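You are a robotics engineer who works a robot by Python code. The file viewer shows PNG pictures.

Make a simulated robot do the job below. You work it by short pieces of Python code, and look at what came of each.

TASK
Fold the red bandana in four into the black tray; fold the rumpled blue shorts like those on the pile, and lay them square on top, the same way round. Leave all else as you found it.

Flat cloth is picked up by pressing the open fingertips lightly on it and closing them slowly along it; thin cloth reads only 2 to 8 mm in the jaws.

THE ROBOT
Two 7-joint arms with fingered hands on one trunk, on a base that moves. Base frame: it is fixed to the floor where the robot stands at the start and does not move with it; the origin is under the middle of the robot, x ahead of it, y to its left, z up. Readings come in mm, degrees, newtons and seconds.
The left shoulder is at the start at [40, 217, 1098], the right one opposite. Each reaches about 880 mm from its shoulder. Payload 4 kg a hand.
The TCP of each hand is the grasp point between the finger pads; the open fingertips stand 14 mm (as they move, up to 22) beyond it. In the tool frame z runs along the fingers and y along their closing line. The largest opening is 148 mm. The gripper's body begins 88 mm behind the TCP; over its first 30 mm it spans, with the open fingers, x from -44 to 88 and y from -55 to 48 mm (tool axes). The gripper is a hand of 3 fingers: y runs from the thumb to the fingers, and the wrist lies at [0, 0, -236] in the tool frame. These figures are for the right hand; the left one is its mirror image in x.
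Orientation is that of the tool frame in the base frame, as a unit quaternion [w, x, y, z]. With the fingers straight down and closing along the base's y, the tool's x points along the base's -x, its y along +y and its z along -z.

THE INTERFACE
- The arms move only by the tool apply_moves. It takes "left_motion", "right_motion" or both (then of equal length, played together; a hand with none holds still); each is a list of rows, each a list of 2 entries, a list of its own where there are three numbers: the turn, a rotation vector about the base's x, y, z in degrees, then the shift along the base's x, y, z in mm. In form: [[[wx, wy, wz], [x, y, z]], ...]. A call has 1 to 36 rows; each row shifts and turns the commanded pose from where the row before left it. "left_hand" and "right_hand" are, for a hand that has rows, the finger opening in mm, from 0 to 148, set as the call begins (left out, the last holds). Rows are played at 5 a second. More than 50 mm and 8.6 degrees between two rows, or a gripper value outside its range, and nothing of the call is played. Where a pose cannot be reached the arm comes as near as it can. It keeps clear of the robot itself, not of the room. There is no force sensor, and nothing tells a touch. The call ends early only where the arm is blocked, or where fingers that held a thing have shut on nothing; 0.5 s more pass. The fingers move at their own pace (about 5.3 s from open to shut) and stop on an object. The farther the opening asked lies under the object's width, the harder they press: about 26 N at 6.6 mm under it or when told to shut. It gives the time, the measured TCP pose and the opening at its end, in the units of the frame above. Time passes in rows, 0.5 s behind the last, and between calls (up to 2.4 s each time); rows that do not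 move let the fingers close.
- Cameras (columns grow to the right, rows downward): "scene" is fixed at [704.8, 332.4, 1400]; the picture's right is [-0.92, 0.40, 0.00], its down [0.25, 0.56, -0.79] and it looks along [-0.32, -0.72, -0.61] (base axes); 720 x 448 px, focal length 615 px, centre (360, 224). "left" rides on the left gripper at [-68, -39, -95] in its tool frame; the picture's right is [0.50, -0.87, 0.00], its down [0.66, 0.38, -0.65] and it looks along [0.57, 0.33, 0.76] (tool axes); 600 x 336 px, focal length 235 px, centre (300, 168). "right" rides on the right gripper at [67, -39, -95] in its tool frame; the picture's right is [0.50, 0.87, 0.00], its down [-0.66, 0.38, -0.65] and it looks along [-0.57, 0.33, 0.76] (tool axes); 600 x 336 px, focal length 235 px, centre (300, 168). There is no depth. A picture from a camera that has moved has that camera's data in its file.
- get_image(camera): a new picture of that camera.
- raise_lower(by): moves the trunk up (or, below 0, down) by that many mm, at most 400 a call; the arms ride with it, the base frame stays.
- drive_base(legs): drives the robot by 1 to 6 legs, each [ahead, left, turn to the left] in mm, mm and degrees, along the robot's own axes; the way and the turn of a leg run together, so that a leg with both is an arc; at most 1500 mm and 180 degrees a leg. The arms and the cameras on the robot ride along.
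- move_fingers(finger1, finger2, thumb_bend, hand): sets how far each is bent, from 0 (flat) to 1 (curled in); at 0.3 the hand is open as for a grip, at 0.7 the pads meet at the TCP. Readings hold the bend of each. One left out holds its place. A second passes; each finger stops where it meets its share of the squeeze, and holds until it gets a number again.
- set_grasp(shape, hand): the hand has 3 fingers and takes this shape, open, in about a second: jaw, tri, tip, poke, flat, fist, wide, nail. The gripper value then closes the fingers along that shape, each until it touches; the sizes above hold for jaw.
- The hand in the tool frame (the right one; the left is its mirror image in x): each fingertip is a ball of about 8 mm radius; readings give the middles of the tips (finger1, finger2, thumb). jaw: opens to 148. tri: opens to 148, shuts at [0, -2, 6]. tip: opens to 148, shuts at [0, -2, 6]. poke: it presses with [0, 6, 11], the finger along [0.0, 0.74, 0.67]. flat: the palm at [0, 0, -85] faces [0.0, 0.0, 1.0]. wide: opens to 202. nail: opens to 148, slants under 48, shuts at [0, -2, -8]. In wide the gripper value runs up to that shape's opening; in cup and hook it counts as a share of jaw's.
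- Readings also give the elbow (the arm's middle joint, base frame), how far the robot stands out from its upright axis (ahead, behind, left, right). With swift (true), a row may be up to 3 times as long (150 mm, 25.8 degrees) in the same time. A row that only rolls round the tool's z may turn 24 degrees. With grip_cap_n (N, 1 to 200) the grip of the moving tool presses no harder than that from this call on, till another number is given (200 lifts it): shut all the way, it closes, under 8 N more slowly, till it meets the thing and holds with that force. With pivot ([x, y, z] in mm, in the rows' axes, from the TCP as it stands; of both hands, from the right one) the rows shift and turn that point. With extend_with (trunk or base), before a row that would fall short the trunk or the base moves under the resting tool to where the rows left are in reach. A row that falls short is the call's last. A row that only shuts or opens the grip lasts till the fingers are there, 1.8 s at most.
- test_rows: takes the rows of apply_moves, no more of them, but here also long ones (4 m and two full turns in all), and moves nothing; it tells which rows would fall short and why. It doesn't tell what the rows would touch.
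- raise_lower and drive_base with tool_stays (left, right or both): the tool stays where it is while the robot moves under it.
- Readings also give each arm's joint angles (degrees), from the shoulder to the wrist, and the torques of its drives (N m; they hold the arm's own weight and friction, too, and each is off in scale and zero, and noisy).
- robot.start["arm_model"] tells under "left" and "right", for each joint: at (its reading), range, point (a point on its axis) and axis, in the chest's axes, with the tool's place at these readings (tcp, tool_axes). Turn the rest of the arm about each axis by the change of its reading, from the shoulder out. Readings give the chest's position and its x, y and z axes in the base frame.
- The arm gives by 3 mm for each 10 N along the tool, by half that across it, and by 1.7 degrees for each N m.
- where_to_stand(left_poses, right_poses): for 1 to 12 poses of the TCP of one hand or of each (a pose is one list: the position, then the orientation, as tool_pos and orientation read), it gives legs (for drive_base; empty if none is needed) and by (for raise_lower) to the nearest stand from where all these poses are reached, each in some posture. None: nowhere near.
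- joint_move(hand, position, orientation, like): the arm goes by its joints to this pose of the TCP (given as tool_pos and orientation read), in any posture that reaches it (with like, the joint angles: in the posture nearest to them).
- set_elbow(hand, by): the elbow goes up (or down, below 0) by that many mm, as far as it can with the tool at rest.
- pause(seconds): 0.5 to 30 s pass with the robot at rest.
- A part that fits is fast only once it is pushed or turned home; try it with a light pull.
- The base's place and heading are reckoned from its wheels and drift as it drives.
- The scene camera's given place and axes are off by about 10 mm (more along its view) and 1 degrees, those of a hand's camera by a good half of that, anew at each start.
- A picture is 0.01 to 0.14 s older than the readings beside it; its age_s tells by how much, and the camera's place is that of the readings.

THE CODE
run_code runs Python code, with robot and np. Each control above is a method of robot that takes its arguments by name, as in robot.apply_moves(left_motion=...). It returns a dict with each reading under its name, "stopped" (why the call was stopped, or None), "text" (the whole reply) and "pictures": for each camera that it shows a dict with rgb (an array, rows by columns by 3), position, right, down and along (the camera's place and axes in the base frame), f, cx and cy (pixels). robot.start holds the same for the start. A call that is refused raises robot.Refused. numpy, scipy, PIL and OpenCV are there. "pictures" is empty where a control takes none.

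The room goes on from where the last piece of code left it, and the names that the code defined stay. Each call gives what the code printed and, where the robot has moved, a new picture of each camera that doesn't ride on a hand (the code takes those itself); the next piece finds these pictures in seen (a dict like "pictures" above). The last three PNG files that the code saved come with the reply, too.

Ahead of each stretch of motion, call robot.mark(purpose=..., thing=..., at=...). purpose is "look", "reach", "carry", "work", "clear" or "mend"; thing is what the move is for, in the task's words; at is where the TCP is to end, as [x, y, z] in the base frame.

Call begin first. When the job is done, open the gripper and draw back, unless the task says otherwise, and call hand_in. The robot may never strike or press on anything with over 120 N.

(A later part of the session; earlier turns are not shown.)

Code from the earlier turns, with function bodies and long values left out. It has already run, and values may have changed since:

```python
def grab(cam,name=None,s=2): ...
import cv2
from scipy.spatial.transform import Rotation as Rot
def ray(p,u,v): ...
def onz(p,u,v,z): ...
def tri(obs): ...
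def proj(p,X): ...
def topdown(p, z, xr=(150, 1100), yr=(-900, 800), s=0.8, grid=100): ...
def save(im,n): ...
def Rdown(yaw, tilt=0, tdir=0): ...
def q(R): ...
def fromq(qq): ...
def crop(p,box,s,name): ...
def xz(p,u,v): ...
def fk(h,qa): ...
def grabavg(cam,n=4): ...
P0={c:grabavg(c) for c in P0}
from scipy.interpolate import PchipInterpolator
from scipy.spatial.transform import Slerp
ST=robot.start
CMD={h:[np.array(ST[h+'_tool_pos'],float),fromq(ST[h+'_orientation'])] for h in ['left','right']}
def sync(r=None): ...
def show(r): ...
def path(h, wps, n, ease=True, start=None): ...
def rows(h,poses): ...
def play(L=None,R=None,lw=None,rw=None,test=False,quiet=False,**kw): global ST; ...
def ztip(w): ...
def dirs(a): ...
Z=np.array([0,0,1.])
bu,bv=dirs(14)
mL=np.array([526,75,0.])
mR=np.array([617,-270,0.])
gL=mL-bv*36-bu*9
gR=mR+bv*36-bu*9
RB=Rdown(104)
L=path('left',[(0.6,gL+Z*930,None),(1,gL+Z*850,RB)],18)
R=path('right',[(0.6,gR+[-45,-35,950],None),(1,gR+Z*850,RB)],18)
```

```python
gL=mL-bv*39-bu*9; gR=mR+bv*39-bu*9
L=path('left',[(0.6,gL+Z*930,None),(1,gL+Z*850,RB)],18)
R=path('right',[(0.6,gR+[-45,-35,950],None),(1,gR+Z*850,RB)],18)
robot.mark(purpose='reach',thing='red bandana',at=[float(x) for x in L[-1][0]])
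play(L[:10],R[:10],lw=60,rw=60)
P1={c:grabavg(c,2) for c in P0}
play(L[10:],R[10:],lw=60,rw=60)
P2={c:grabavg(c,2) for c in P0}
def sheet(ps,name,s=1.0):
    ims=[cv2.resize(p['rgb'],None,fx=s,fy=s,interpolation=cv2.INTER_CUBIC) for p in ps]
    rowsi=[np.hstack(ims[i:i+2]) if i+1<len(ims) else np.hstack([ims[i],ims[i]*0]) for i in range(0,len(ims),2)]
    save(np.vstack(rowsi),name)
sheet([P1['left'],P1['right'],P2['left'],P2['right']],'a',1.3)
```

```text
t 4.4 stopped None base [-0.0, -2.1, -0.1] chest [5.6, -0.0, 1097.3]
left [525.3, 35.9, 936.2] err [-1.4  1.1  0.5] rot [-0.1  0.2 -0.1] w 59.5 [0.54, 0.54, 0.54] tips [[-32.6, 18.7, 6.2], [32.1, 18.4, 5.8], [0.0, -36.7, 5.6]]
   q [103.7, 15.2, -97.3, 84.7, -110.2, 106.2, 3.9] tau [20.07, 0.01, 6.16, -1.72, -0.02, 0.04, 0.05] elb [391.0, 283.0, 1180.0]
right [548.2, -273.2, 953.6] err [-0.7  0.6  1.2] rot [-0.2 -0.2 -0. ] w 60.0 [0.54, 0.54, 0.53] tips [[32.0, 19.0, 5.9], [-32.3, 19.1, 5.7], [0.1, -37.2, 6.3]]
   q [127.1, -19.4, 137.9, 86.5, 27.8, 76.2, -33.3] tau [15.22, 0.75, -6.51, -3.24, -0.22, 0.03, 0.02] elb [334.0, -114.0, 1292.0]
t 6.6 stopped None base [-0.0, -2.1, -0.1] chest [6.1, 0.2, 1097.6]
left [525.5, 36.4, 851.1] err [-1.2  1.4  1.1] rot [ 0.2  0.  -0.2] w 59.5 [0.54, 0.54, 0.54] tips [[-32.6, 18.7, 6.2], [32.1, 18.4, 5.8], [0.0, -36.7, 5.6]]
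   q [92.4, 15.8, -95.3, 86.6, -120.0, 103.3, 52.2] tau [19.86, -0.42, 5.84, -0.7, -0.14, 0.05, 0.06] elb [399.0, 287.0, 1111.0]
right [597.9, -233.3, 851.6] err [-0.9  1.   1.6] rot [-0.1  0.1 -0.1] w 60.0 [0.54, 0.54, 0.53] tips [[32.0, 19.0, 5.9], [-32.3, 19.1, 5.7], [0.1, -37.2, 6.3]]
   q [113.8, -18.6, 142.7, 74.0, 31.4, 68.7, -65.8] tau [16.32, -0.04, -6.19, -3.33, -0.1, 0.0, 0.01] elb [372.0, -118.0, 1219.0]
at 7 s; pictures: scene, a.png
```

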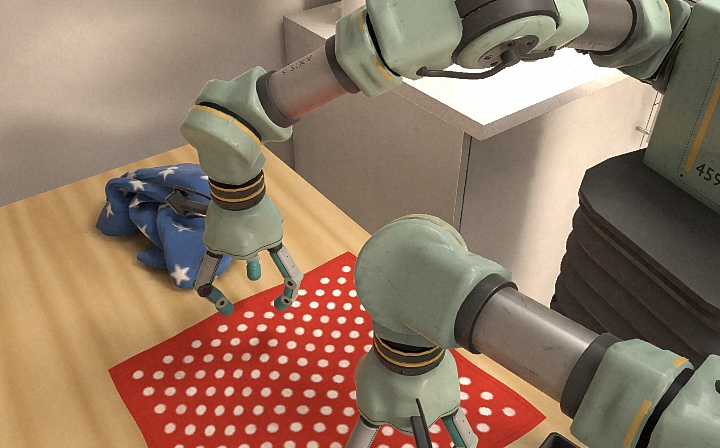

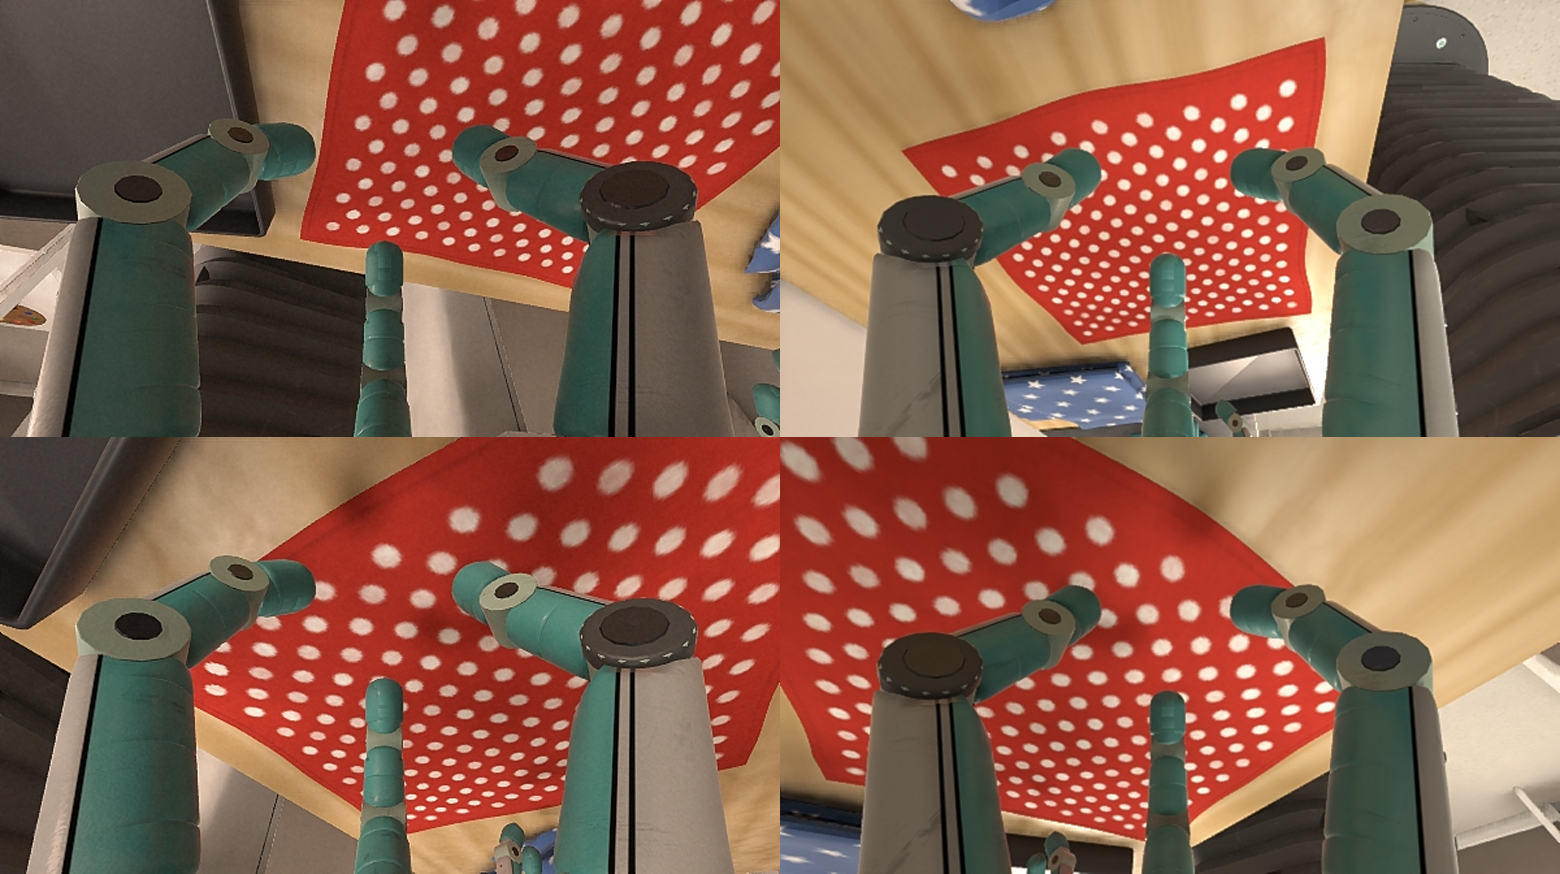

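```python
from scipy import ndimage as ndi
from scipy.optimize import least_squares
from scipy.spatial import cKDTree
def dots(p):
    a=p['rgb'].astype(float);r,g,b=a[...,0],a[...,1],a[...,2]
    red=(r>1.9*g)&(r>1.9*b)&(r>60)
    lab,n=ndi.label(~red);out=[]
    for i,sl in enumerate(ndi.find_objects(lab)):
        m=lab[sl]==i+1
        if not 6<m.sum()<900: continue
        if sl[0].start==0 or sl[1].start==0 or sl[0].stop==a.shape[0] or sl[1].stop==a.shape[1]: continue
        w=np.clip(g[sl]-50,0,None)*m
        if w.max()<50: continue
        cy,cx=ndi.center_of_mass(w);out.append((cx+sl[1].start+0.5,cy+sl[0].start+0.5))
    return np.array(out)
views=[('scene',P0['scene']),('scene',P2['scene'])]+[(c,P[c]) for P in (P0,P1,P2) for c in ('left','right')]
D=[dots(p) for c,p in views]
img=np.full((1000,1000,3),255,np.uint8)
cols=[(0,0,0),(90,90,90),(255,0,0),(0,0,255),(255,128,0),(0,160,255),(255,0,255),(0,180,0)]
for (c,p),d,col in zip(views,D,cols):
    print(c,len(d))
    for u,v in d:
        X=onz(p,u,v,802);cv2.circle(img,(int((150-X[1])*2),int((820-X[0])*2)),3,col,-1)
save(img,'a')
```

```text
scene 117
scene 86
left 51
right 109
left 83
right 131
left 97
right 104
at 7 s; pictures: a.png
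```

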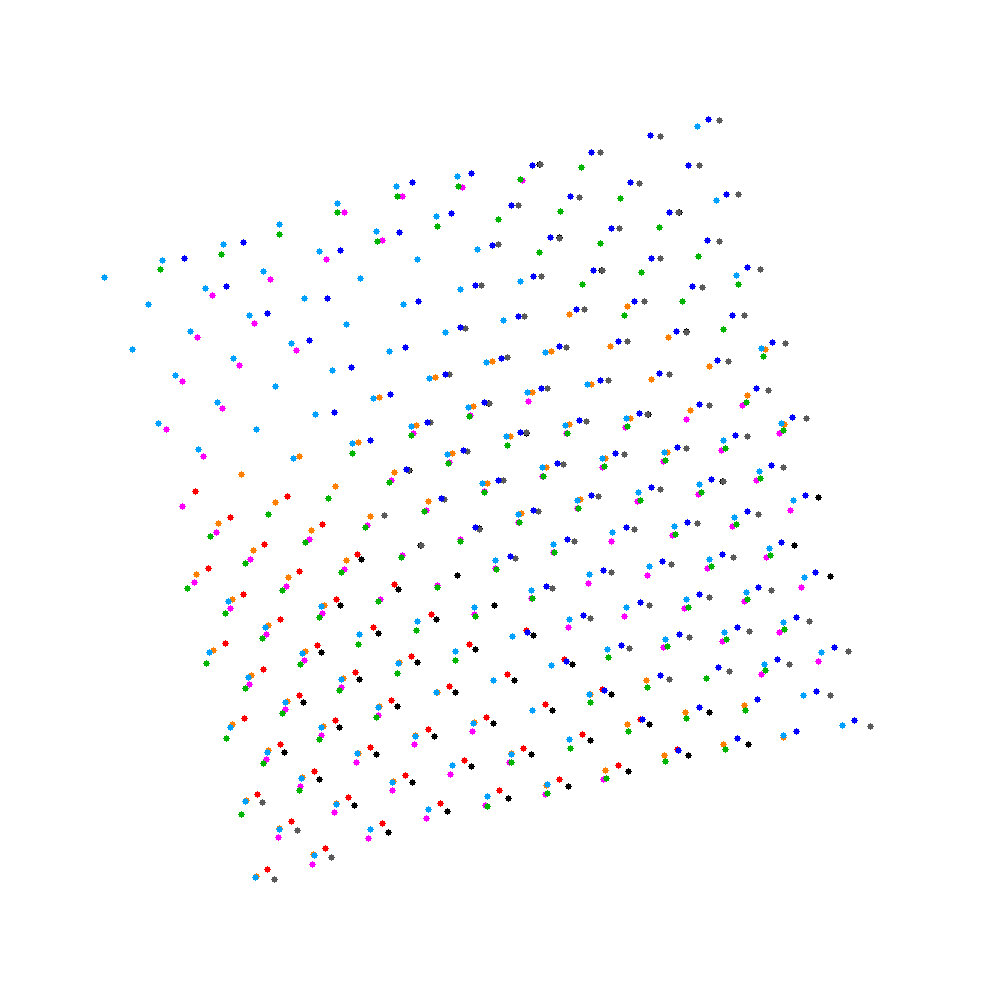

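```python
XY=[np.array([onz(p,u,v,802)[:2] for u,v in d]) for (c,p),d in zip(views,D)]
off0=[(0,10),(0,10),(-3,5),(-3,5),(0,0),(0,0),(3,-1),(3,-1)]
ref=list(XY[5]);obs=[(5,i,i) for i in range(len(ref))]
for k in [7,6,4,3,2,0,1]:
    A=XY[k]+off0[k]
    for it in range(4):
        d,j=cKDTree(ref).query(A);m=d<7
        M=np.linalg.lstsq(np.c_[XY[k][m],np.ones(m.sum())],np.array(ref)[j[m]],rcond=None)[0]
        A=np.c_[XY[k],np.ones(len(A))]@M
    d,j=cKDTree(ref).query(A)
    for i in range(len(A)):
        if d[i]<7: obs.append((k,i,j[i]))
        elif d[i]>14: ref.append(A[i]);obs.append((k,i,len(ref)-1))
ref=np.array(ref);obs=np.array(obs);print(len(ref),len(obs))
def corr(p,c6):
    B=np.stack([p['right'],p['down'],p['along']],1)
    B2=B@Rot.from_rotvec(np.radians(c6[3:6])).as_matrix()
    o=dict(p);o['position']=np.array(p['position'])+B@c6[:3];o['right'],o['down'],o['along']=B2.T;return o
ci={'scene':0,'left':1,'right':2}
def res(x):
    C=x[:18].reshape(3,6);z0=x[18];X=x[19:].reshape(-1,3);out=[]
    for k,(c,p) in enumerate(views):
        o=obs[obs[:,0]==k];uv,_=proj(corr(p,C[ci[c]]),X[o[:,2]]);out.append(((uv-D[k][o[:,1]])/0.7).ravel())
    out.append((C/np.array([[8,8,12,1,1,1],[4,4,6,.6,.6,.6],[4,4,6,.6,.6,.6]])).ravel()*3)
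    out.append((X[:,2]-z0)/2)
    return np.concatenate(out)
x0=np.r_[np.zeros(18),802,np.c_[ref,np.full(len(ref),802)].ravel()]
s=least_squares(res,x0,loss='soft_l1',max_nfev=30)
CC=s.x[:18].reshape(3,6);print(CC.round(2),s.x[18]);DX=s.x[19:].reshape(-1,3);print(np.percentile(DX[:,2],[0,5,25,50,75,95,100]),np.std(res(s.x)))
def cal(p,c): return corr(p,CC[ci[c]])
ims=[topdown(cal(p,c),s.x[18],xr=(300,850),yr=(-370,180),s=1.2,grid=50) for c,p in [views[1],views[5],views[6],views[7]]]
save(np.vstack([np.hstack(ims[:2]),np.hstack(ims[2:])]),'a')
img=np.full((1000,1000,3),255,np.uint8)
for X in DX: cv2.putText(img,'%d'%round(X[2]-800),(int((150-X[1])*2),int((820-X[0])*2)),0,0.45,(0,0,0),1)
save(img,'b')
```

```text
179 778
[[ 2.71  0.66  9.29 -0.35  0.03 -0.45]
 [ 1.4   1.99  3.83 -0.41  0.35 -0.72]
 [-2.62 -2.55 -2.2   0.05  0.72  0.06]] 802.10472976876
[800.39780267 800.78857579 801.79796267 802.18602107 802.46514305
 803.0190798  803.85863088] 0.316664721375177
at 7 s; pictures: a.png, b.png
```

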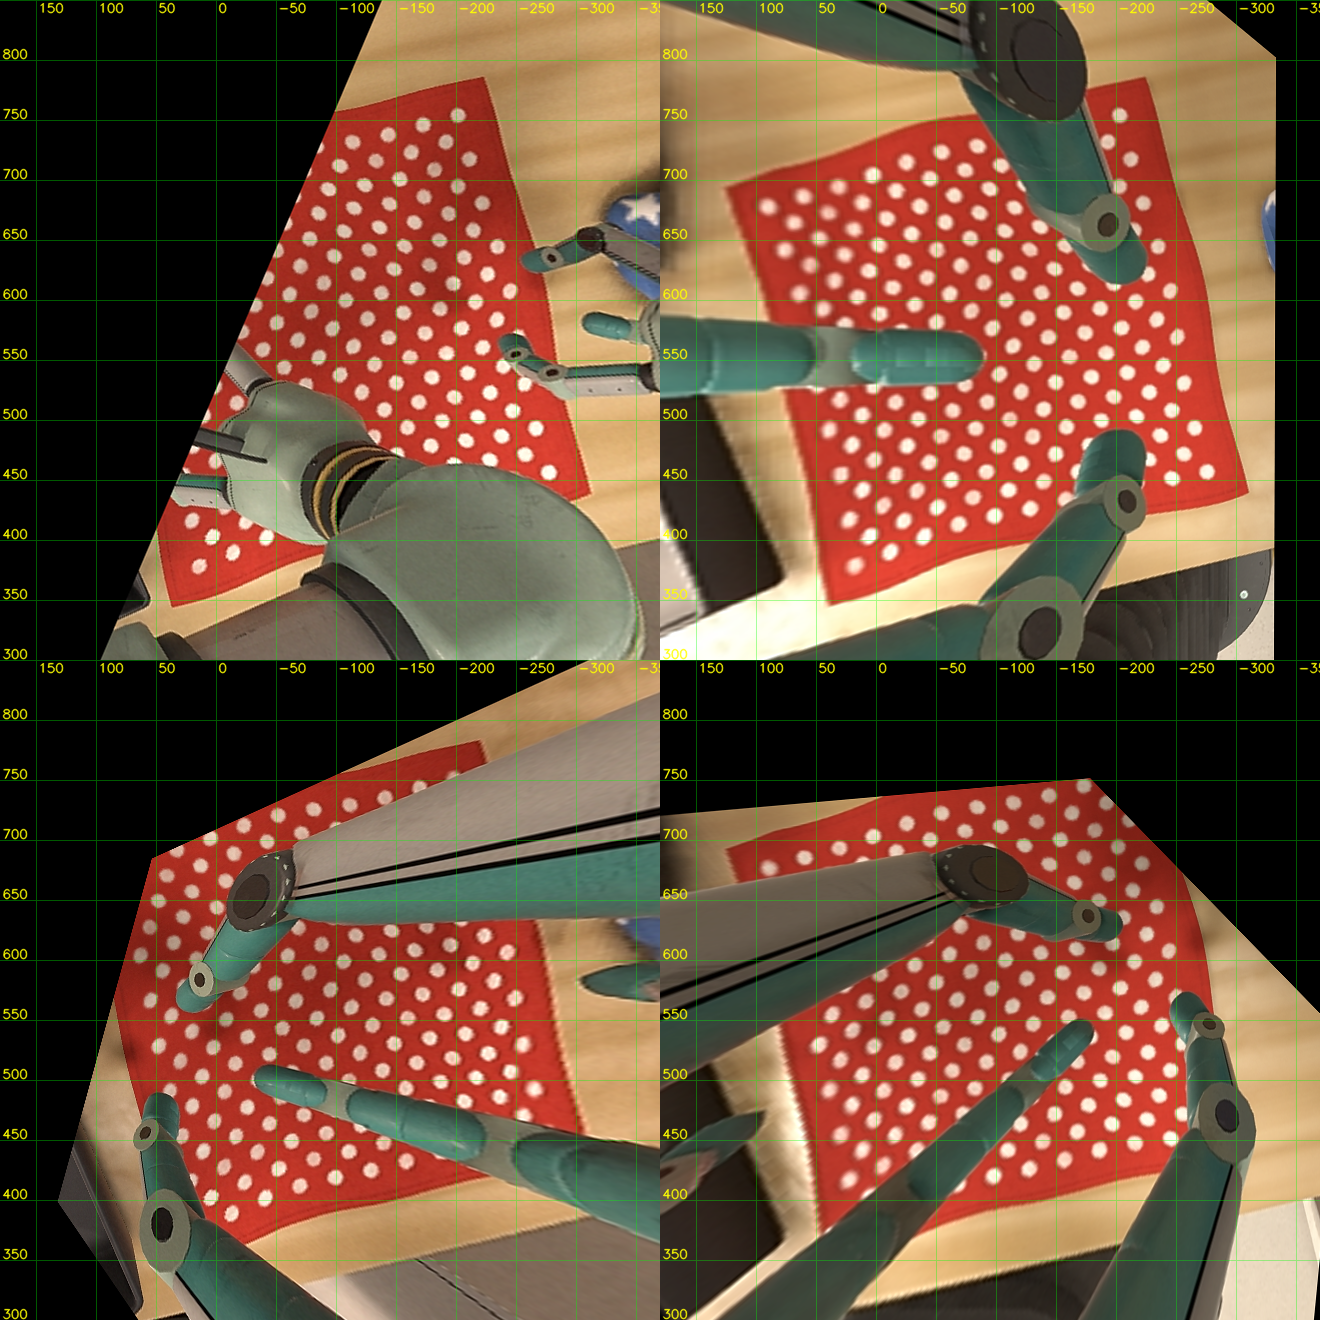

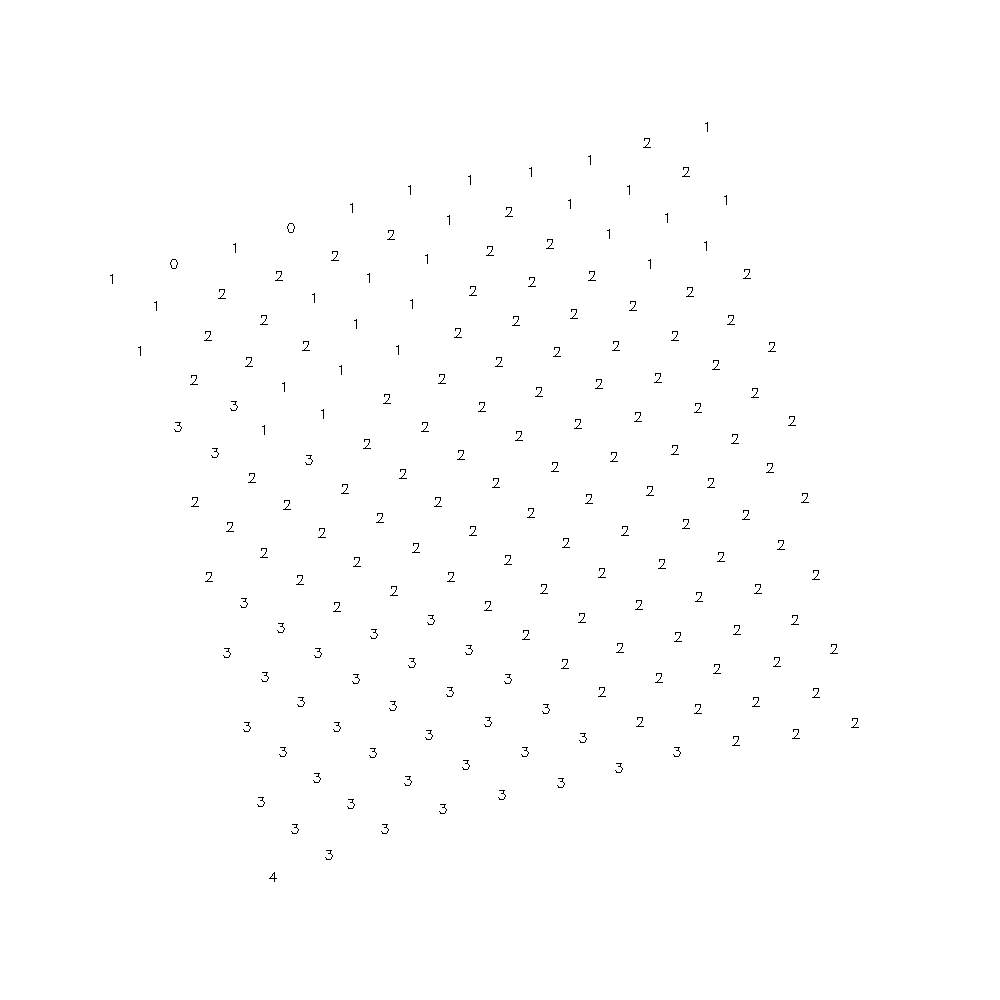

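```python
bu,bv=dirs(14.8)
mL=np.array([522,74,0.]);mR=np.array([613,-268,0.])
gL=mL-bv*38-bu*9+[1.2,-1.4,0]; gR=mR+bv*38-bu*9+[0.9,-1,0]
robot.mark(purpose='reach',thing='red bandana',at=[float(x) for x in gL+Z*814])
play(path('left',[(1,gL+Z*816.5)],5),path('right',[(1,gR+Z*816)],5))
play(path('left',[(1,gL+Z*813.5)],2),path('right',[(1,gR+Z*813)],2))
def look(n=2): return {c:cal(grabavg(c,n),c) for c in ['scene','left','right']}
P3=look()
sheet([P3['left'],P3['right']],'a',1.3)
```

```text
t 8.0 stopped None base [-0.0, -2.1, -0.1] chest [6.0, 0.1, 1097.6]
left [523.0, 34.7, 817.5] err [-1.2  1.1  1. ] rot [ 0.2  0.  -0.2] w 59.5 [0.54, 0.54, 0.54] tips [[-32.6, 18.7, 6.2], [32.1, 18.4, 5.8], [0.0, -36.7, 5.6]]
   q [89.0, 15.5, -96.3, 86.6, -121.9, 100.5, 54.0] tau [19.36, -1.14, 6.06, -0.4, -0.14, -0.07, 0.07] elb [400.0, 285.0, 1089.0]
right [594.5, -234.0, 817.3] err [-1.   0.6  1.3] rot [-0.1  0.1 -0. ] w 60.0 [0.54, 0.54, 0.53] tips [[32.0, 19.0, 5.9], [-32.3, 19.1, 5.7], [0.1, -37.2, 6.3]]
   q [110.6, -18.4, 143.2, 74.5, 34.7, 64.5, -65.8] tau [16.49, 0.11, -6.04, -3.41, -0.09, -0.02, 0.09] elb [378.0, -118.0, 1200.0]
t 8.6 stopped None base [-0.0, -2.1, -0.1] chest [5.9, 0.1, 1097.6]
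left [523.0, 34.9, 815.7] err [-1.2  1.3  2.2] rot [ 0.2  0.  -0.2] w 59.5 [0.54, 0.54, 0.54] tips [[-31.7, 19.0, 5.7], [32.1, 18.4, 5.8], [0.0, -36.7, 5.6]]
   q [88.8, 15.5, -96.3, 86.5, -122.0, 100.3, 54.0] tau [19.01, -0.66, 5.64, -0.91, -0.1, -0.02, 0.03] elb [400.0, 285.0, 1088.0]
right [594.8, -234.4, 815.6] err [-0.7  0.2  2.6] rot [-0.3  0.1 -0. ] w 60.0 [0.54, 0.54, 0.53] tips [[32.0, 19.0, 5.9], [-32.3, 19.1, 5.7], [0.1, -37.2, 6.3]]
   q [110.4, -18.3, 143.1, 74.4, 34.9, 64.4, -65.8] tau [15.88, 0.62, -5.87, -3.27, -0.16, 0.05, 0.06] elb [379.0, -119.0, 1198.0]
at 9 s; pictures: scene, a.png
```

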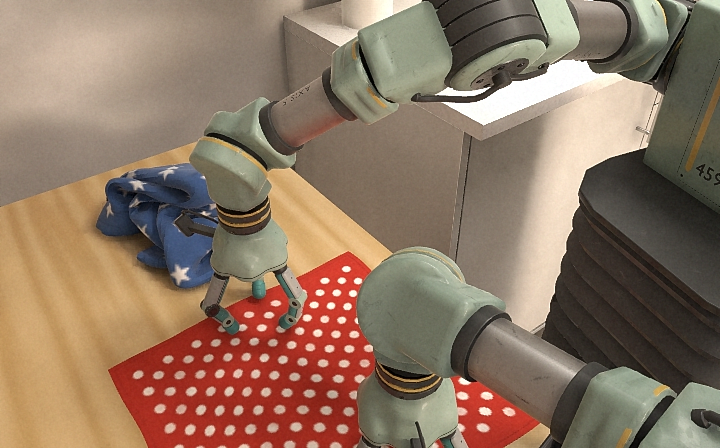

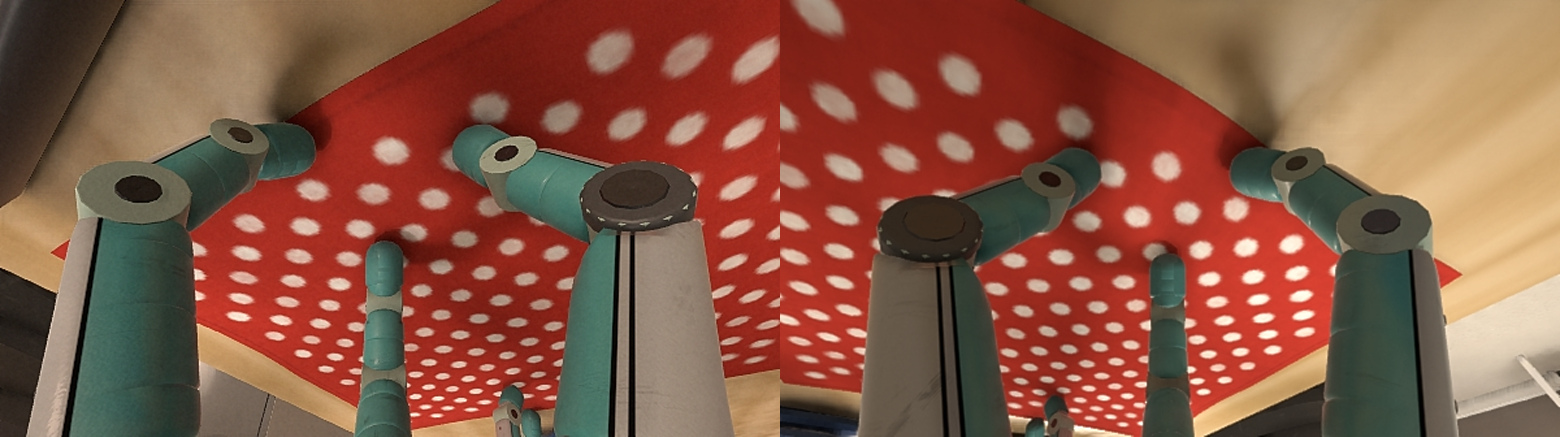

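```python
def rd():
    global ST
    r=robot.get_image(camera='left')
    if 'left_tool_pos' in r: ST=r;show(r)
    else: print(r.keys(),r['text'])
    return r
r=rd()
for h in ['left','right']:
    B=fromq(ST[h+'_orientation']);p=P3[h]
    print(h,B.inv().apply(p['position']-np.array(ST[h+'_tool_pos'])))
```

```text
dict_keys(['stopped', 'text', 'taken', 'pictures']) taken
left [-62.72582688 -38.16049062 -93.30301006]
right [ 68.77800878 -43.21678382 -94.3973685 ]
at 9 s; pictures: none, as the robot has not moved
```

```python
robot.mark(purpose='work',thing='red bandana',at=[float(x) for x in gL-bv*22+Z*813])
L=path('left',[(0.15,gL-bv*3+Z*812.5),(1,gL-bv*22+Z*812.5)],10,ease=False)
R=path('right',[(0.15,gR+bv*3+Z*812),(1,gR+bv*22+Z*812)],10,ease=False)
L+=[L[-1]]*3;R+=[R[-1]]*3
play(L,R,lw=0,rw=0)
P3=look()
sheet([P3['left'],P3['right']],'a',1.3)
```

```text
t 11.8 stopped None base [-0.0, -2.1, -0.1] chest [4.7, 0.8, 1097.6]
left [528.7, 14.2, 816.3] err [-1.1  1.9  3.8] rot [ 0.   0.  -0.2] w 0.0 [0.68, 0.68, 0.7] tips [[-10.1, 6.2, 6.3], [9.4, 7.1, 6.4], [0.4, -5.2, 5.6]]
   q [88.8, 12.0, -96.3, 82.3, -121.6, 100.3, 53.2] tau [16.59, -1.0, 4.25, -0.93, -0.03, 0.19, 0.04] elb [403.0, 263.0, 1087.0]
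right [589.1, -211.4, 816.2] err [-0.8  1.9  4.2] rot [-0.2 -0.  -0. ] w 0.4 [0.69, 0.68, 0.7] tips [[9.2, 5.5, 4.6], [-7.6, 8.1, 5.1], [0.2, -5.9, 5.8]]
   q [111.0, -21.1, 143.7, 76.0, 36.1, 64.1, -64.7] tau [13.45, 1.14, -5.47, -1.66, -0.64, -0.23, 0.03] elb [373.0, -102.0, 1200.0]
at 12 s; pictures: scene, a.png
```

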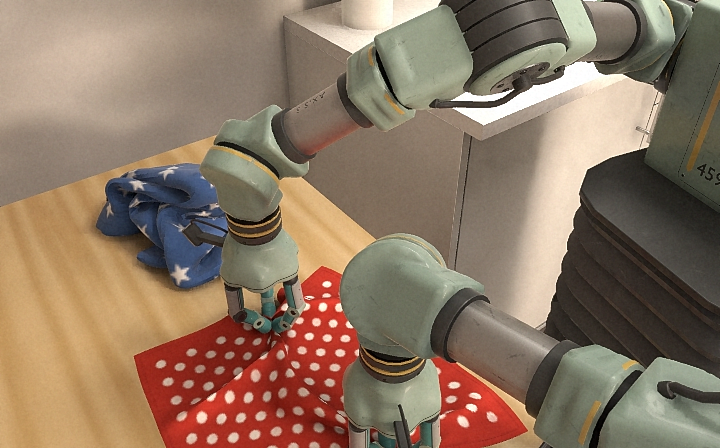

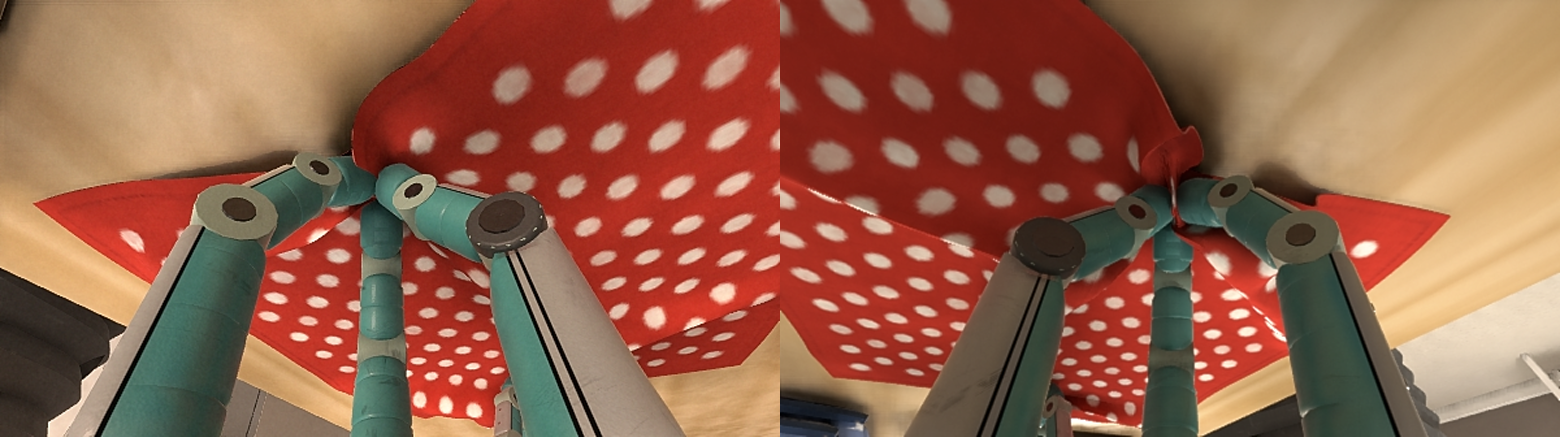

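```python
pL=CMD['left'][0].copy();pR=CMD['right'][0].copy()
robot.mark(purpose='work',thing='red bandana',at=[float(x) for x in pL+Z*80])
play(path('left',[(1,pL+Z*80+bu*5+bv*4)],6),path('right',[(1,pR+Z*80+bu*5-bv*4)],6))
P3=look()
sheet([P3['left'],P3['right']],'a',1.3)
```

```text
t 14.0 stopped None base [-0.0, -2.1, -0.1] chest [5.9, 0.1, 1096.9]
left [532.8, 18.6, 894.1] err [-0.8  1.2  1.6] rot [ 0.   0.  -0.2] w 0.0 [0.68, 0.68, 0.7] tips [[-10.1, 6.2, 6.3], [9.4, 7.1, 6.4], [-0.6, -3.6, 6.4]]
   q [96.5, 12.7, -93.7, 82.3, -118.0, 107.4, 48.9] tau [19.19, 0.85, 5.51, -1.65, -0.19, 0.52, -0.06] elb [401.0, 268.0, 1137.0]
right [594.0, -214.6, 892.8] err [-1.7  1.3  0.8] rot [-0.   0.2 -0.1] w 0.0 [0.69, 0.68, 0.7] tips [[9.5, 6.6, 4.7], [-7.6, 8.1, 5.1], [0.2, -5.9, 5.8]]
   q [118.1, -21.4, 141.7, 74.9, 29.1, 74.2, -65.9] tau [16.78, 1.84, -7.52, -3.54, -0.7, -0.4, 0.02] elb [357.0, -101.0, 1240.0]
at 14 s; pictures: scene, a.png
```

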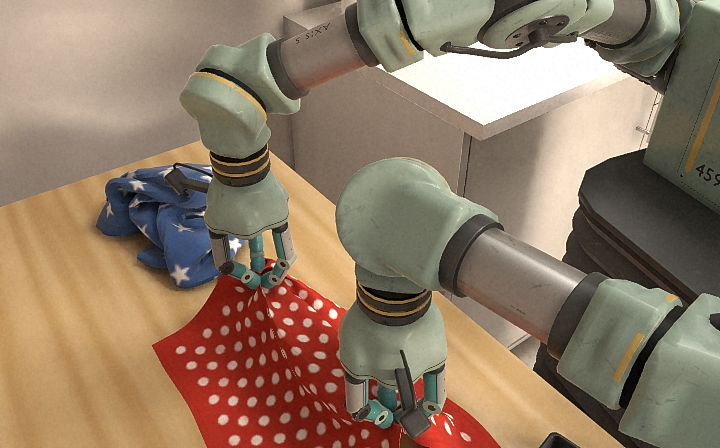

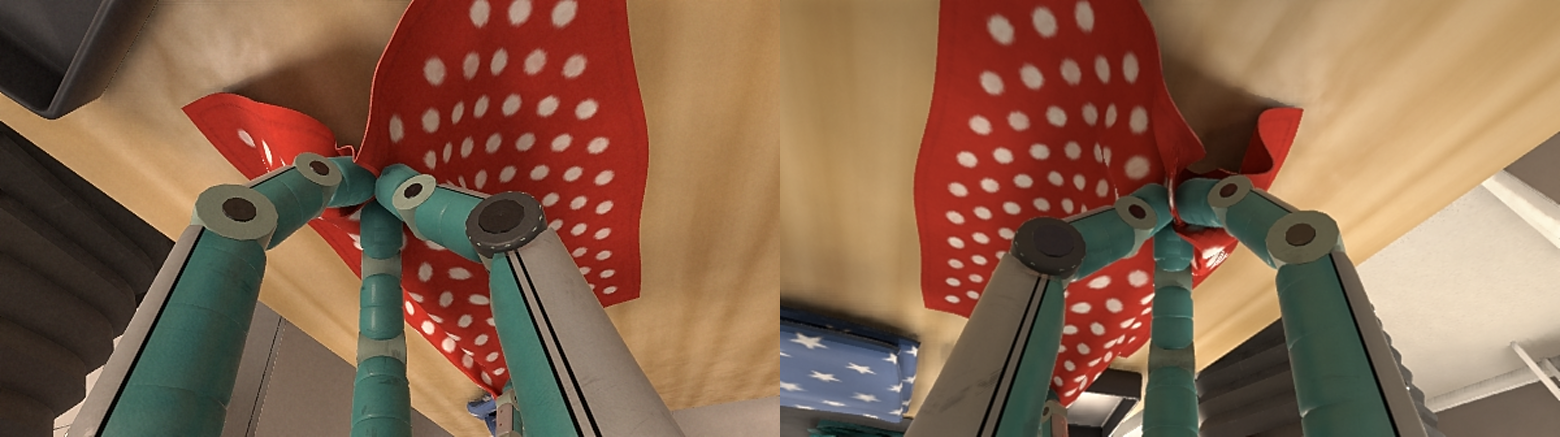

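```python
pL=CMD['left'][0].copy();pR=CMD['right'][0].copy()
def both(wps,n,ease=True):
    # wps: (t, offset) common for both hands
    a=CMD['left'][0];b=CMD['right'][0]
    return path('left',[(t,a+np.array(o)) for t,o in wps],n,ease),path('right',[(t,b+np.array(o)) for t,o in wps],n,ease)
L,R=both([(0.35,bu*35+Z*125),(0.55,bu*5+Z*85),(0.8,-bu*90-Z*20),(1,-bu*160-Z*68)],24)
play(L,R,test=True)
L,R=both([(1,bu*35+Z*125)],9)
robot.mark(purpose='work',thing='red bandana',at=[float(x) for x in L[-1][0]])
play(L,R)
P3=look()
sheet([P3['left'],P3['right']],'a',1.3)
```

```text
left_motion 24 max step 32.5 0.0
right_motion 24 max step 32.5 0.0
right hand would fall short: row 15, 16, 17, 18, 19, 20, 21, 22, 23, 24 (row 15: the arm would meet the robot's body; short by 20.0 mm and 0.0 degrees; another posture of the arm reaches the last pose; with extend_with the robot looks for a place from which the rows are in reach)
left fingertips at the last pose, as now bent (base frame): [[369.0, -14.0, 819.0], [373.0, -33.0, 820.0], [382.0, -21.0, 820.0]]
right fingertips at the last pose, as now bent (base frame): [[436.0, -266.0, 821.0], [430.0, -250.0, 820.0], [445.0, -255.0, 820.0]]
t 16.8 stopped None base [-0.0, -2.1, -0.1] chest [6.0, 0.0, 1098.0]
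left [566.2, 27.4, 1019.5] err [-1.3  1.   2. ] rot [ 0.2  0.  -0.2] w 0.0 [0.68, 0.68, 0.7] tips [[-10.1, 6.2, 6.3], [9.4, 7.1, 6.4], [-0.6, -3.6, 6.4]]
   q [109.9, 8.6, -95.6, 65.3, -111.1, 118.0, 30.8] tau [20.68, 1.12, 4.12, -2.58, -0.2, 0.4, -0.08] elb [385.0, 242.0, 1221.0]
right [628.2, -206.2, 1019.4] err [-1.4  0.7  2.4] rot [-0.1  0.1 -0.1] w 0.0 [0.69, 0.68, 0.7] tips [[9.5, 6.6, 4.7], [-7.6, 8.1, 5.1], [0.2, -5.9, 5.8]]
   q [120.6, -18.3, 132.4, 53.0, 16.2, 102.8, -67.9] tau [16.43, 1.53, -6.9, -3.61, -0.68, -0.45, 0.0] elb [355.0, -123.0, 1261.0]
at 18 s; pictures: scene, a.png
```

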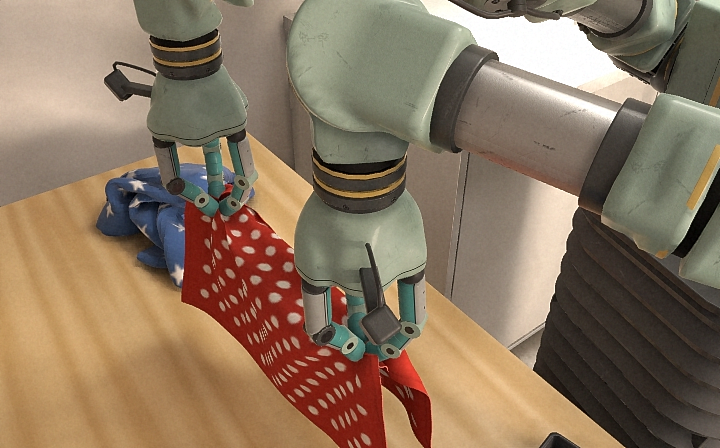

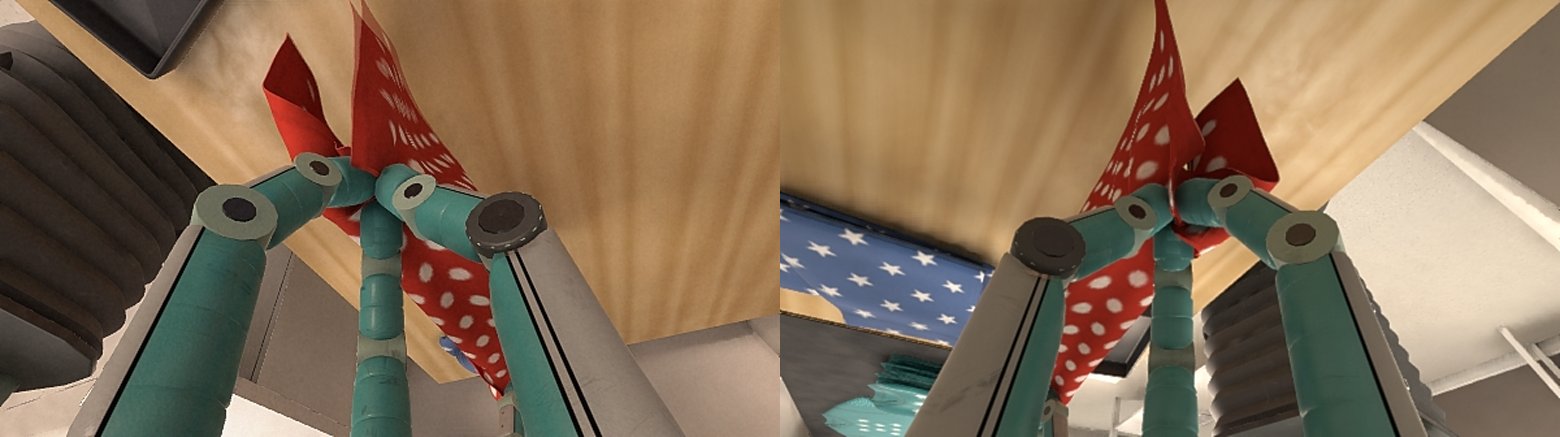

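```python
for back,side in [(170,0),(200,0),(170,-40),(200,-40)]:
    L,R=both([(0.35,-bu*back+bv*side-Z*0),(0.5,-bu*(back-10)+bv*side-Z*40),(0.75,-bu*(back-90)+bv*side-Z*140),(1,-bu*(back-190)+bv*side-Z*192)],28)
    print(back,side);play(L,R,test=True)
```

```text
170 0
left_motion 28 max step 25.5 0.0
right_motion 28 max step 25.5 0.0
right hand would fall short: row 3, 4, 5, 6, 7, 8, 9, 10, 22, 23, 24, 25, 26, 27, 28 (row 3: the arm would meet the robot's body; short by 6.0 mm and 0.0 degrees; another posture of the arm reaches the last pose; with extend_with the robot looks for a place from which the rows are in reach)
left fingertips at the last pose, as now bent (base frame): [[576.0, 41.0, 820.0], [581.0, 21.0, 821.0], [589.0, 34.0, 821.0]]
right fingertips at the last pose, as now bent (base frame): [[644.0, -211.0, 822.0], [638.0, -195.0, 821.0], [653.0, -200.0, 821.0]]
200 0
left_motion 28 max step 25.5 0.0
right_motion 28 max step 25.5 0.0
right hand would fall short: row 3, 4, 5, 6, 7, 8, 9, 10, 22, 23, 24, 25, 26, 27, 28 (row 3: the arm would meet the robot's body; short by 10.0 mm and 0.0 degrees; another posture of the arm reaches the last pose; with extend_with the robot looks for a place from which the rows are in reach)
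left fingertips at the last pose, as now bent (base frame): [[547.0, 33.0, 820.0], [552.0, 14.0, 821.0], [560.0, 26.0, 821.0]]
right fingertips at the last pose, as now bent (base frame): [[615.0, -219.0, 822.0], [609.0, -203.0, 821.0], [623.0, -207.0, 821.0]]
170 -40
left_motion 28 max step 25.5 0.0
right_motion 28 max step 25.5 0.0
right hand would fall short: row 6, 7, 8, 9, 10, 25, 26, 27, 28 (row 6: the arm would meet the robot's body; short by 14.0 mm and 0.0 degrees; another posture of the arm reaches the last pose; with extend_with the robot looks for a place from which the rows are in reach)
left fingertips at the last pose, as now bent (base frame): [[586.0, 2.0, 820.0], [591.0, -17.0, 821.0], [600.0, -5.0, 821.0]]
right fingertips at the last pose, as now bent (base frame): [[654.0, -250.0, 822.0], [648.0, -234.0, 821.0], [663.0, -238.0, 821.0]]
200 -40
left_motion 28 max step 25.5 0.0
right_motion 28 max step 25.5 0.0
right hand would fall short: row 5, 6, 7, 8, 9, 10, 24, 25, 26, 27, 28 (row 5: the arm would meet the robot's body; short by 25.0 mm and 0.0 degrees; another posture of the arm reaches the last pose; with extend_with the robot looks for a place from which the rows are in reach)
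left fingertips at the last pose, as now bent (base frame): [[557.0, -6.0, 820.0], [562.0, -25.0, 821.0], [570.0, -13.0, 821.0]]
right fingertips at the last pose, as now bent (base frame): [[625.0, -258.0, 822.0], [619.0, -242.0, 821.0], [634.0, -246.0, 821.0]]
at 18 s; pictures: scene
```

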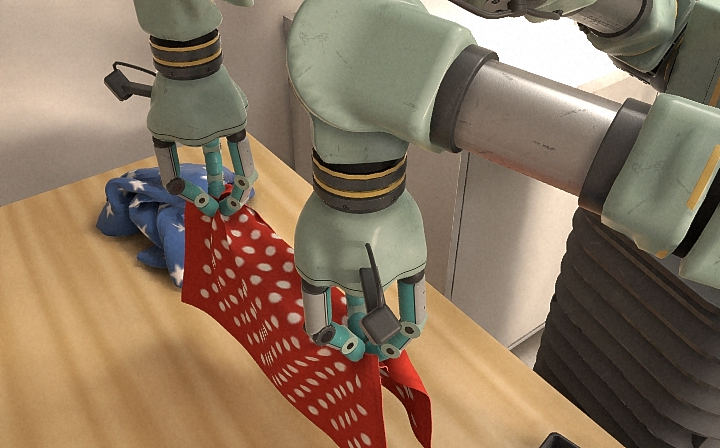

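```python
def chest(r=None):
    r=r or ST; return np.array(r['chest position']),np.array(r['chest axes']).T
def ik(h,pos,R,q0,sw=None,ch=None):
    c,B=ch or chest();pl=B.T@(np.array(pos)-c);Rl=B.T@R.as_matrix()
    def f(qq):
        p,Rm,pts=fk(h,qq);e=[p-pl,np.degrees(Rot.from_matrix(Rm@Rl.T).as_rotvec())*3]
        if sw is not None: e.append([(swivel(h,pts)-sw+180)%360-180])
        e.append((qq-q0)*0.002)
        return np.concatenate(e)
    s=least_squares(f,q0);return s.x,np.linalg.norm(s.fun[:6])
def swivel(h,pts):
    S,E,W=pts[1],pts[3],pts[5];a=(W-S)/np.linalg.norm(W-S);up=Z-a*a[2];up/=np.linalg.norm(up);out=np.cross(up,a)*(1 if h=='left' else -1)
    e=E-S;return np.degrees(np.arctan2(e@out,e@up))
for h in ['right','left']:
    q0=np.array(ST[h+'_joint angles']);s0=swivel(h,fk(h,q0)[2]);print(h,s0)
    for sw in np.arange(round(s0/15)*15,181,15):
        q0,e=ik(h,*CMD[h],q0,sw);print(sw,q0.round(0),round(e,1),(fk(h,q0)[2][3]+chest()[0]).round(0))
```

```text
right -50.55891888470055
-45 [120. -16. 138.  50.  12. 101. -64.] 0.0 [ 359. -135. 1263.]
-30 [124. -11. 152.  50.   1.  95. -56.] 0.0 [ 355. -157. 1279.]
-15 [126.  -6. 167.  50. -12.  92. -48.] 0.0 [ 352. -183. 1289.]
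0 [126.  -1. 181.  50. -27.  91. -40.] 0.0 [ 352. -211. 1293.]
15 [126.   5. 195.  50. -42.  92. -33.] 0.0 [ 353. -238. 1289.]
30 [124.  10. 209.  50. -58.  95. -28.] 0.0 [ 356. -264. 1279.]
45 [120.  14. 223.  50. -75. 101. -24.] 0.0 [ 361. -286. 1263.]
60 [116.  18. 239.  50. -92. 109. -23.] 0.0 [ 367. -303. 1241.]
75 [ 110.   20.  254.   50. -110.  118.  -25.] 0.0 [ 374. -314. 1216.]
90 [ 105.   21.  270.   50. -129.  129.  -30.] 0.0 [ 381. -317. 1190.]
105 [  99.   20.  286.   50. -152.  142.  -39.] 0.0 [ 388. -314. 1163.]
120 [  93.   18.  302.   50. -180.  160.  -56.] 0.0 [ 394. -303. 1138.]
135 [  91.   16.  311.   50. -208.  180.  -78.] 3.5 [ 398. -295. 1125.]
150 [  90.   15.  315.   47. -212.  180.  -80.] 10.6 [ 399. -288. 1123.]
165 [  96.    2.  344.   20. -253.  180. -100.] 21.5 [ 401. -217. 1166.]
180 [  96.   -1.  360.   19. -270.  180. -103.] 21.7 [ 401. -210. 1168.]
left 78.32466565089801
75 [ 111.    7.  -99.   63. -107.  115.   30.] 0.0 [ 384.  236. 1225.]
90 [ 104.    8.  -85.   63. -127.  128.   25.] 0.0 [ 395.  237. 1191.]
105 [  97.    6.  -71.   63. -151.  145.   14.] 0.0 [ 402.  229. 1156.]
120 [  91.    3.  -57.   63. -194.  178.  -18.] 0.0 [ 406.  213. 1124.]
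135 [  90.    3.  -54.   64. -197.  180.  -20.] 5.8 [ 407.  215. 1116.]
150 [  88.    4.  -52.   65. -199.  180.  -21.] 11.5 [ 407.  217. 1109.]
165 [  87.    4.  -49.   66. -200.  180.  -21.] 17.3 [ 407.  218. 1101.]
180 [  86.    4.  -47.   66. -202.  180.  -22.] 23.1 [ 407.  218. 1094.]
at 18 s; pictures: none, as the robot has not moved
```

```python
cc=(CMD['left'][0]+CMD['right'][0])/2; half=np.linalg.norm(CMD['left'][0]-CMD['right'][0])/2;print(cc,half)
def pair(wps,n,ease=True,yoff=(89.2,89.2)):
    # wps: (t, centre, az of the forward normal, half, (ltilt,ldir),(rtilt,rdir))
    wl=[];wr=[]
    for t,c,az,hf,tl,tr in wps:
        u,v=dirs(az);c=np.array(c,float)
        wl.append((t,c+v*hf,Rdown(az+yoff[0],*tl)));wr.append((t,c-v*hf,Rdown(az+yoff[1],*tr)))
    return path('left',wl,n,ease),path('right',wr,n,ease)
nn,_=dirs(45);c=np.array([550,-110,0.])
def drape(tr1,tr2):
    return pair([(0.2,[535,-150,1005],30,half-1,(0,0),(tr1[0]/2,tr1[1])),(0.4,c-nn*118+Z*985,45,half,(0,0),tr1),(0.52,c-nn*85+Z*955,45,half,(0,0),tr1),(0.76,c-nn*10+Z*880,45,half,(0,0),tr2),(1,c+nn*68+Z*828,45,half,(0,0),tr2)],30)
for a,b in [((0,0),(10,30)),((10,100),(15,60))]:
    L,R=drape(a,b);play(L,R,test=True)
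```

```text
[ 598.52152505  -90.2811815  1017.25      ] 120.71835076592404
left_motion 30 max step 29.0 3.1
right_motion 30 max step 19.3 3.1
left hand would fall short: row 11, 12 (row 11: the arm would meet the other arm; short by 5.0 mm and 1.0 degrees; another posture of the arm reaches the last pose; with extend_with the robot looks for a place from which the rows are in reach)
left fingertips at the last pose, as now bent (base frame): [[499.0, 27.0, 822.0], [513.0, 13.0, 823.0], [514.0, 28.0, 823.0]]
right fingertips at the last pose, as now bent (base frame): [[685.0, -157.0, 824.0], [672.0, -146.0, 822.0], [686.0, -142.0, 825.0]]
left_motion 30 max step 29.0 3.1
right_motion 30 max step 19.3 3.2
left hand would fall short: row 12 (row 12: the arm would meet the other arm; short by 15.0 mm and 2.0 degrees; another posture of the arm reaches the last pose; with extend_with the robot looks for a place from which the rows are in reach)
left fingertips at the last pose, as now bent (base frame): [[499.0, 27.0, 822.0], [513.0, 13.0, 823.0], [514.0, 28.0, 823.0]]
right fingertips at the last pose, as now bent (base frame): [[685.0, -156.0, 823.0], [672.0, -145.0, 823.0], [686.0, -142.0, 825.0]]
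at 18 s; pictures: scene
```

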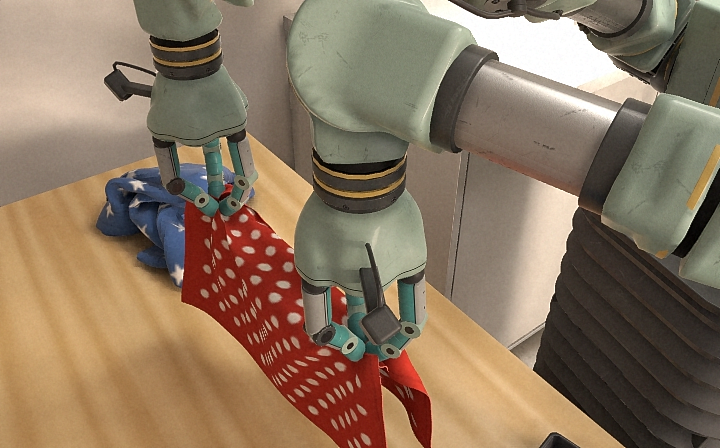

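```python
tl=(13,-90);tr=(10,30)
L,R=pair([(0.2,[535,-150,1005],30,half-1,(7,-90),(0,0)),(0.4,c-nn*118+Z*985,45,half,tl,(0,0)),(0.52,c-nn*85+Z*955,45,half,tl,(0,0)),(0.76,c-nn*10+Z*880,45,half,(4,-90),(7,30)),(1,c+nn*68+Z*830,45,half,(0,0),tr)],32)
r=play(L,R,test=True)
if 'every row' in r['text']:
    robot.mark(purpose='work',thing='red bandana',at=[float(x) for x in L[-1][0]])
    play(L,R)
    P3=look()
    sheet([P3['left'],P3['right']],'a',1.3)
```

```text
left_motion 32 max step 26.9 3.1
right_motion 32 max step 18.2 2.9
every row is in reach
left fingertips at the last pose, as now bent (base frame): [[499.0, 27.0, 825.0], [513.0, 12.0, 826.0], [514.0, 27.0, 826.0]]
right fingertips at the last pose, as now bent (base frame): [[685.0, -157.0, 826.0], [672.0, -146.0, 824.0], [686.0, -143.0, 827.0]]
t 24.7 stopped None base [-0.0, -2.1, -0.1] chest [6.2, 0.4, 1097.4]
left [511.8, 24.4, 830.9] err [-0.9  1.   0.9] rot [-0.1  0.   0. ] w 0.0 [0.68, 0.68, 0.7] tips [[-10.6, 6.4, 6.6], [9.4, 7.1, 6.4], [-0.6, -3.6, 6.4]]
   q [88.5, 15.0, -93.0, 88.9, -124.6, 104.7, 85.2] tau [19.43, 0.11, 5.06, -0.54, 0.25, 0.65, -0.07] elb [400.0, 282.0, 1087.0]
right [682.0, -146.4, 831.1] err [-1.4  0.9  1.1] rot [ 0.1  0.4 -0.3] w 0.0 [0.69, 0.69, 0.7] tips [[9.5, 5.0, 4.9], [-6.7, 7.8, 5.9], [0.2, -5.9, 5.8]]
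   q [103.0, -21.0, 135.5, 52.3, 41.5, 72.6, -86.6] tau [18.15, 1.01, -6.89, -3.63, -0.21, -0.58, 0.05] elb [384.0, -105.0, 1156.0]
at 25 s; pictures: scene, a.png
```

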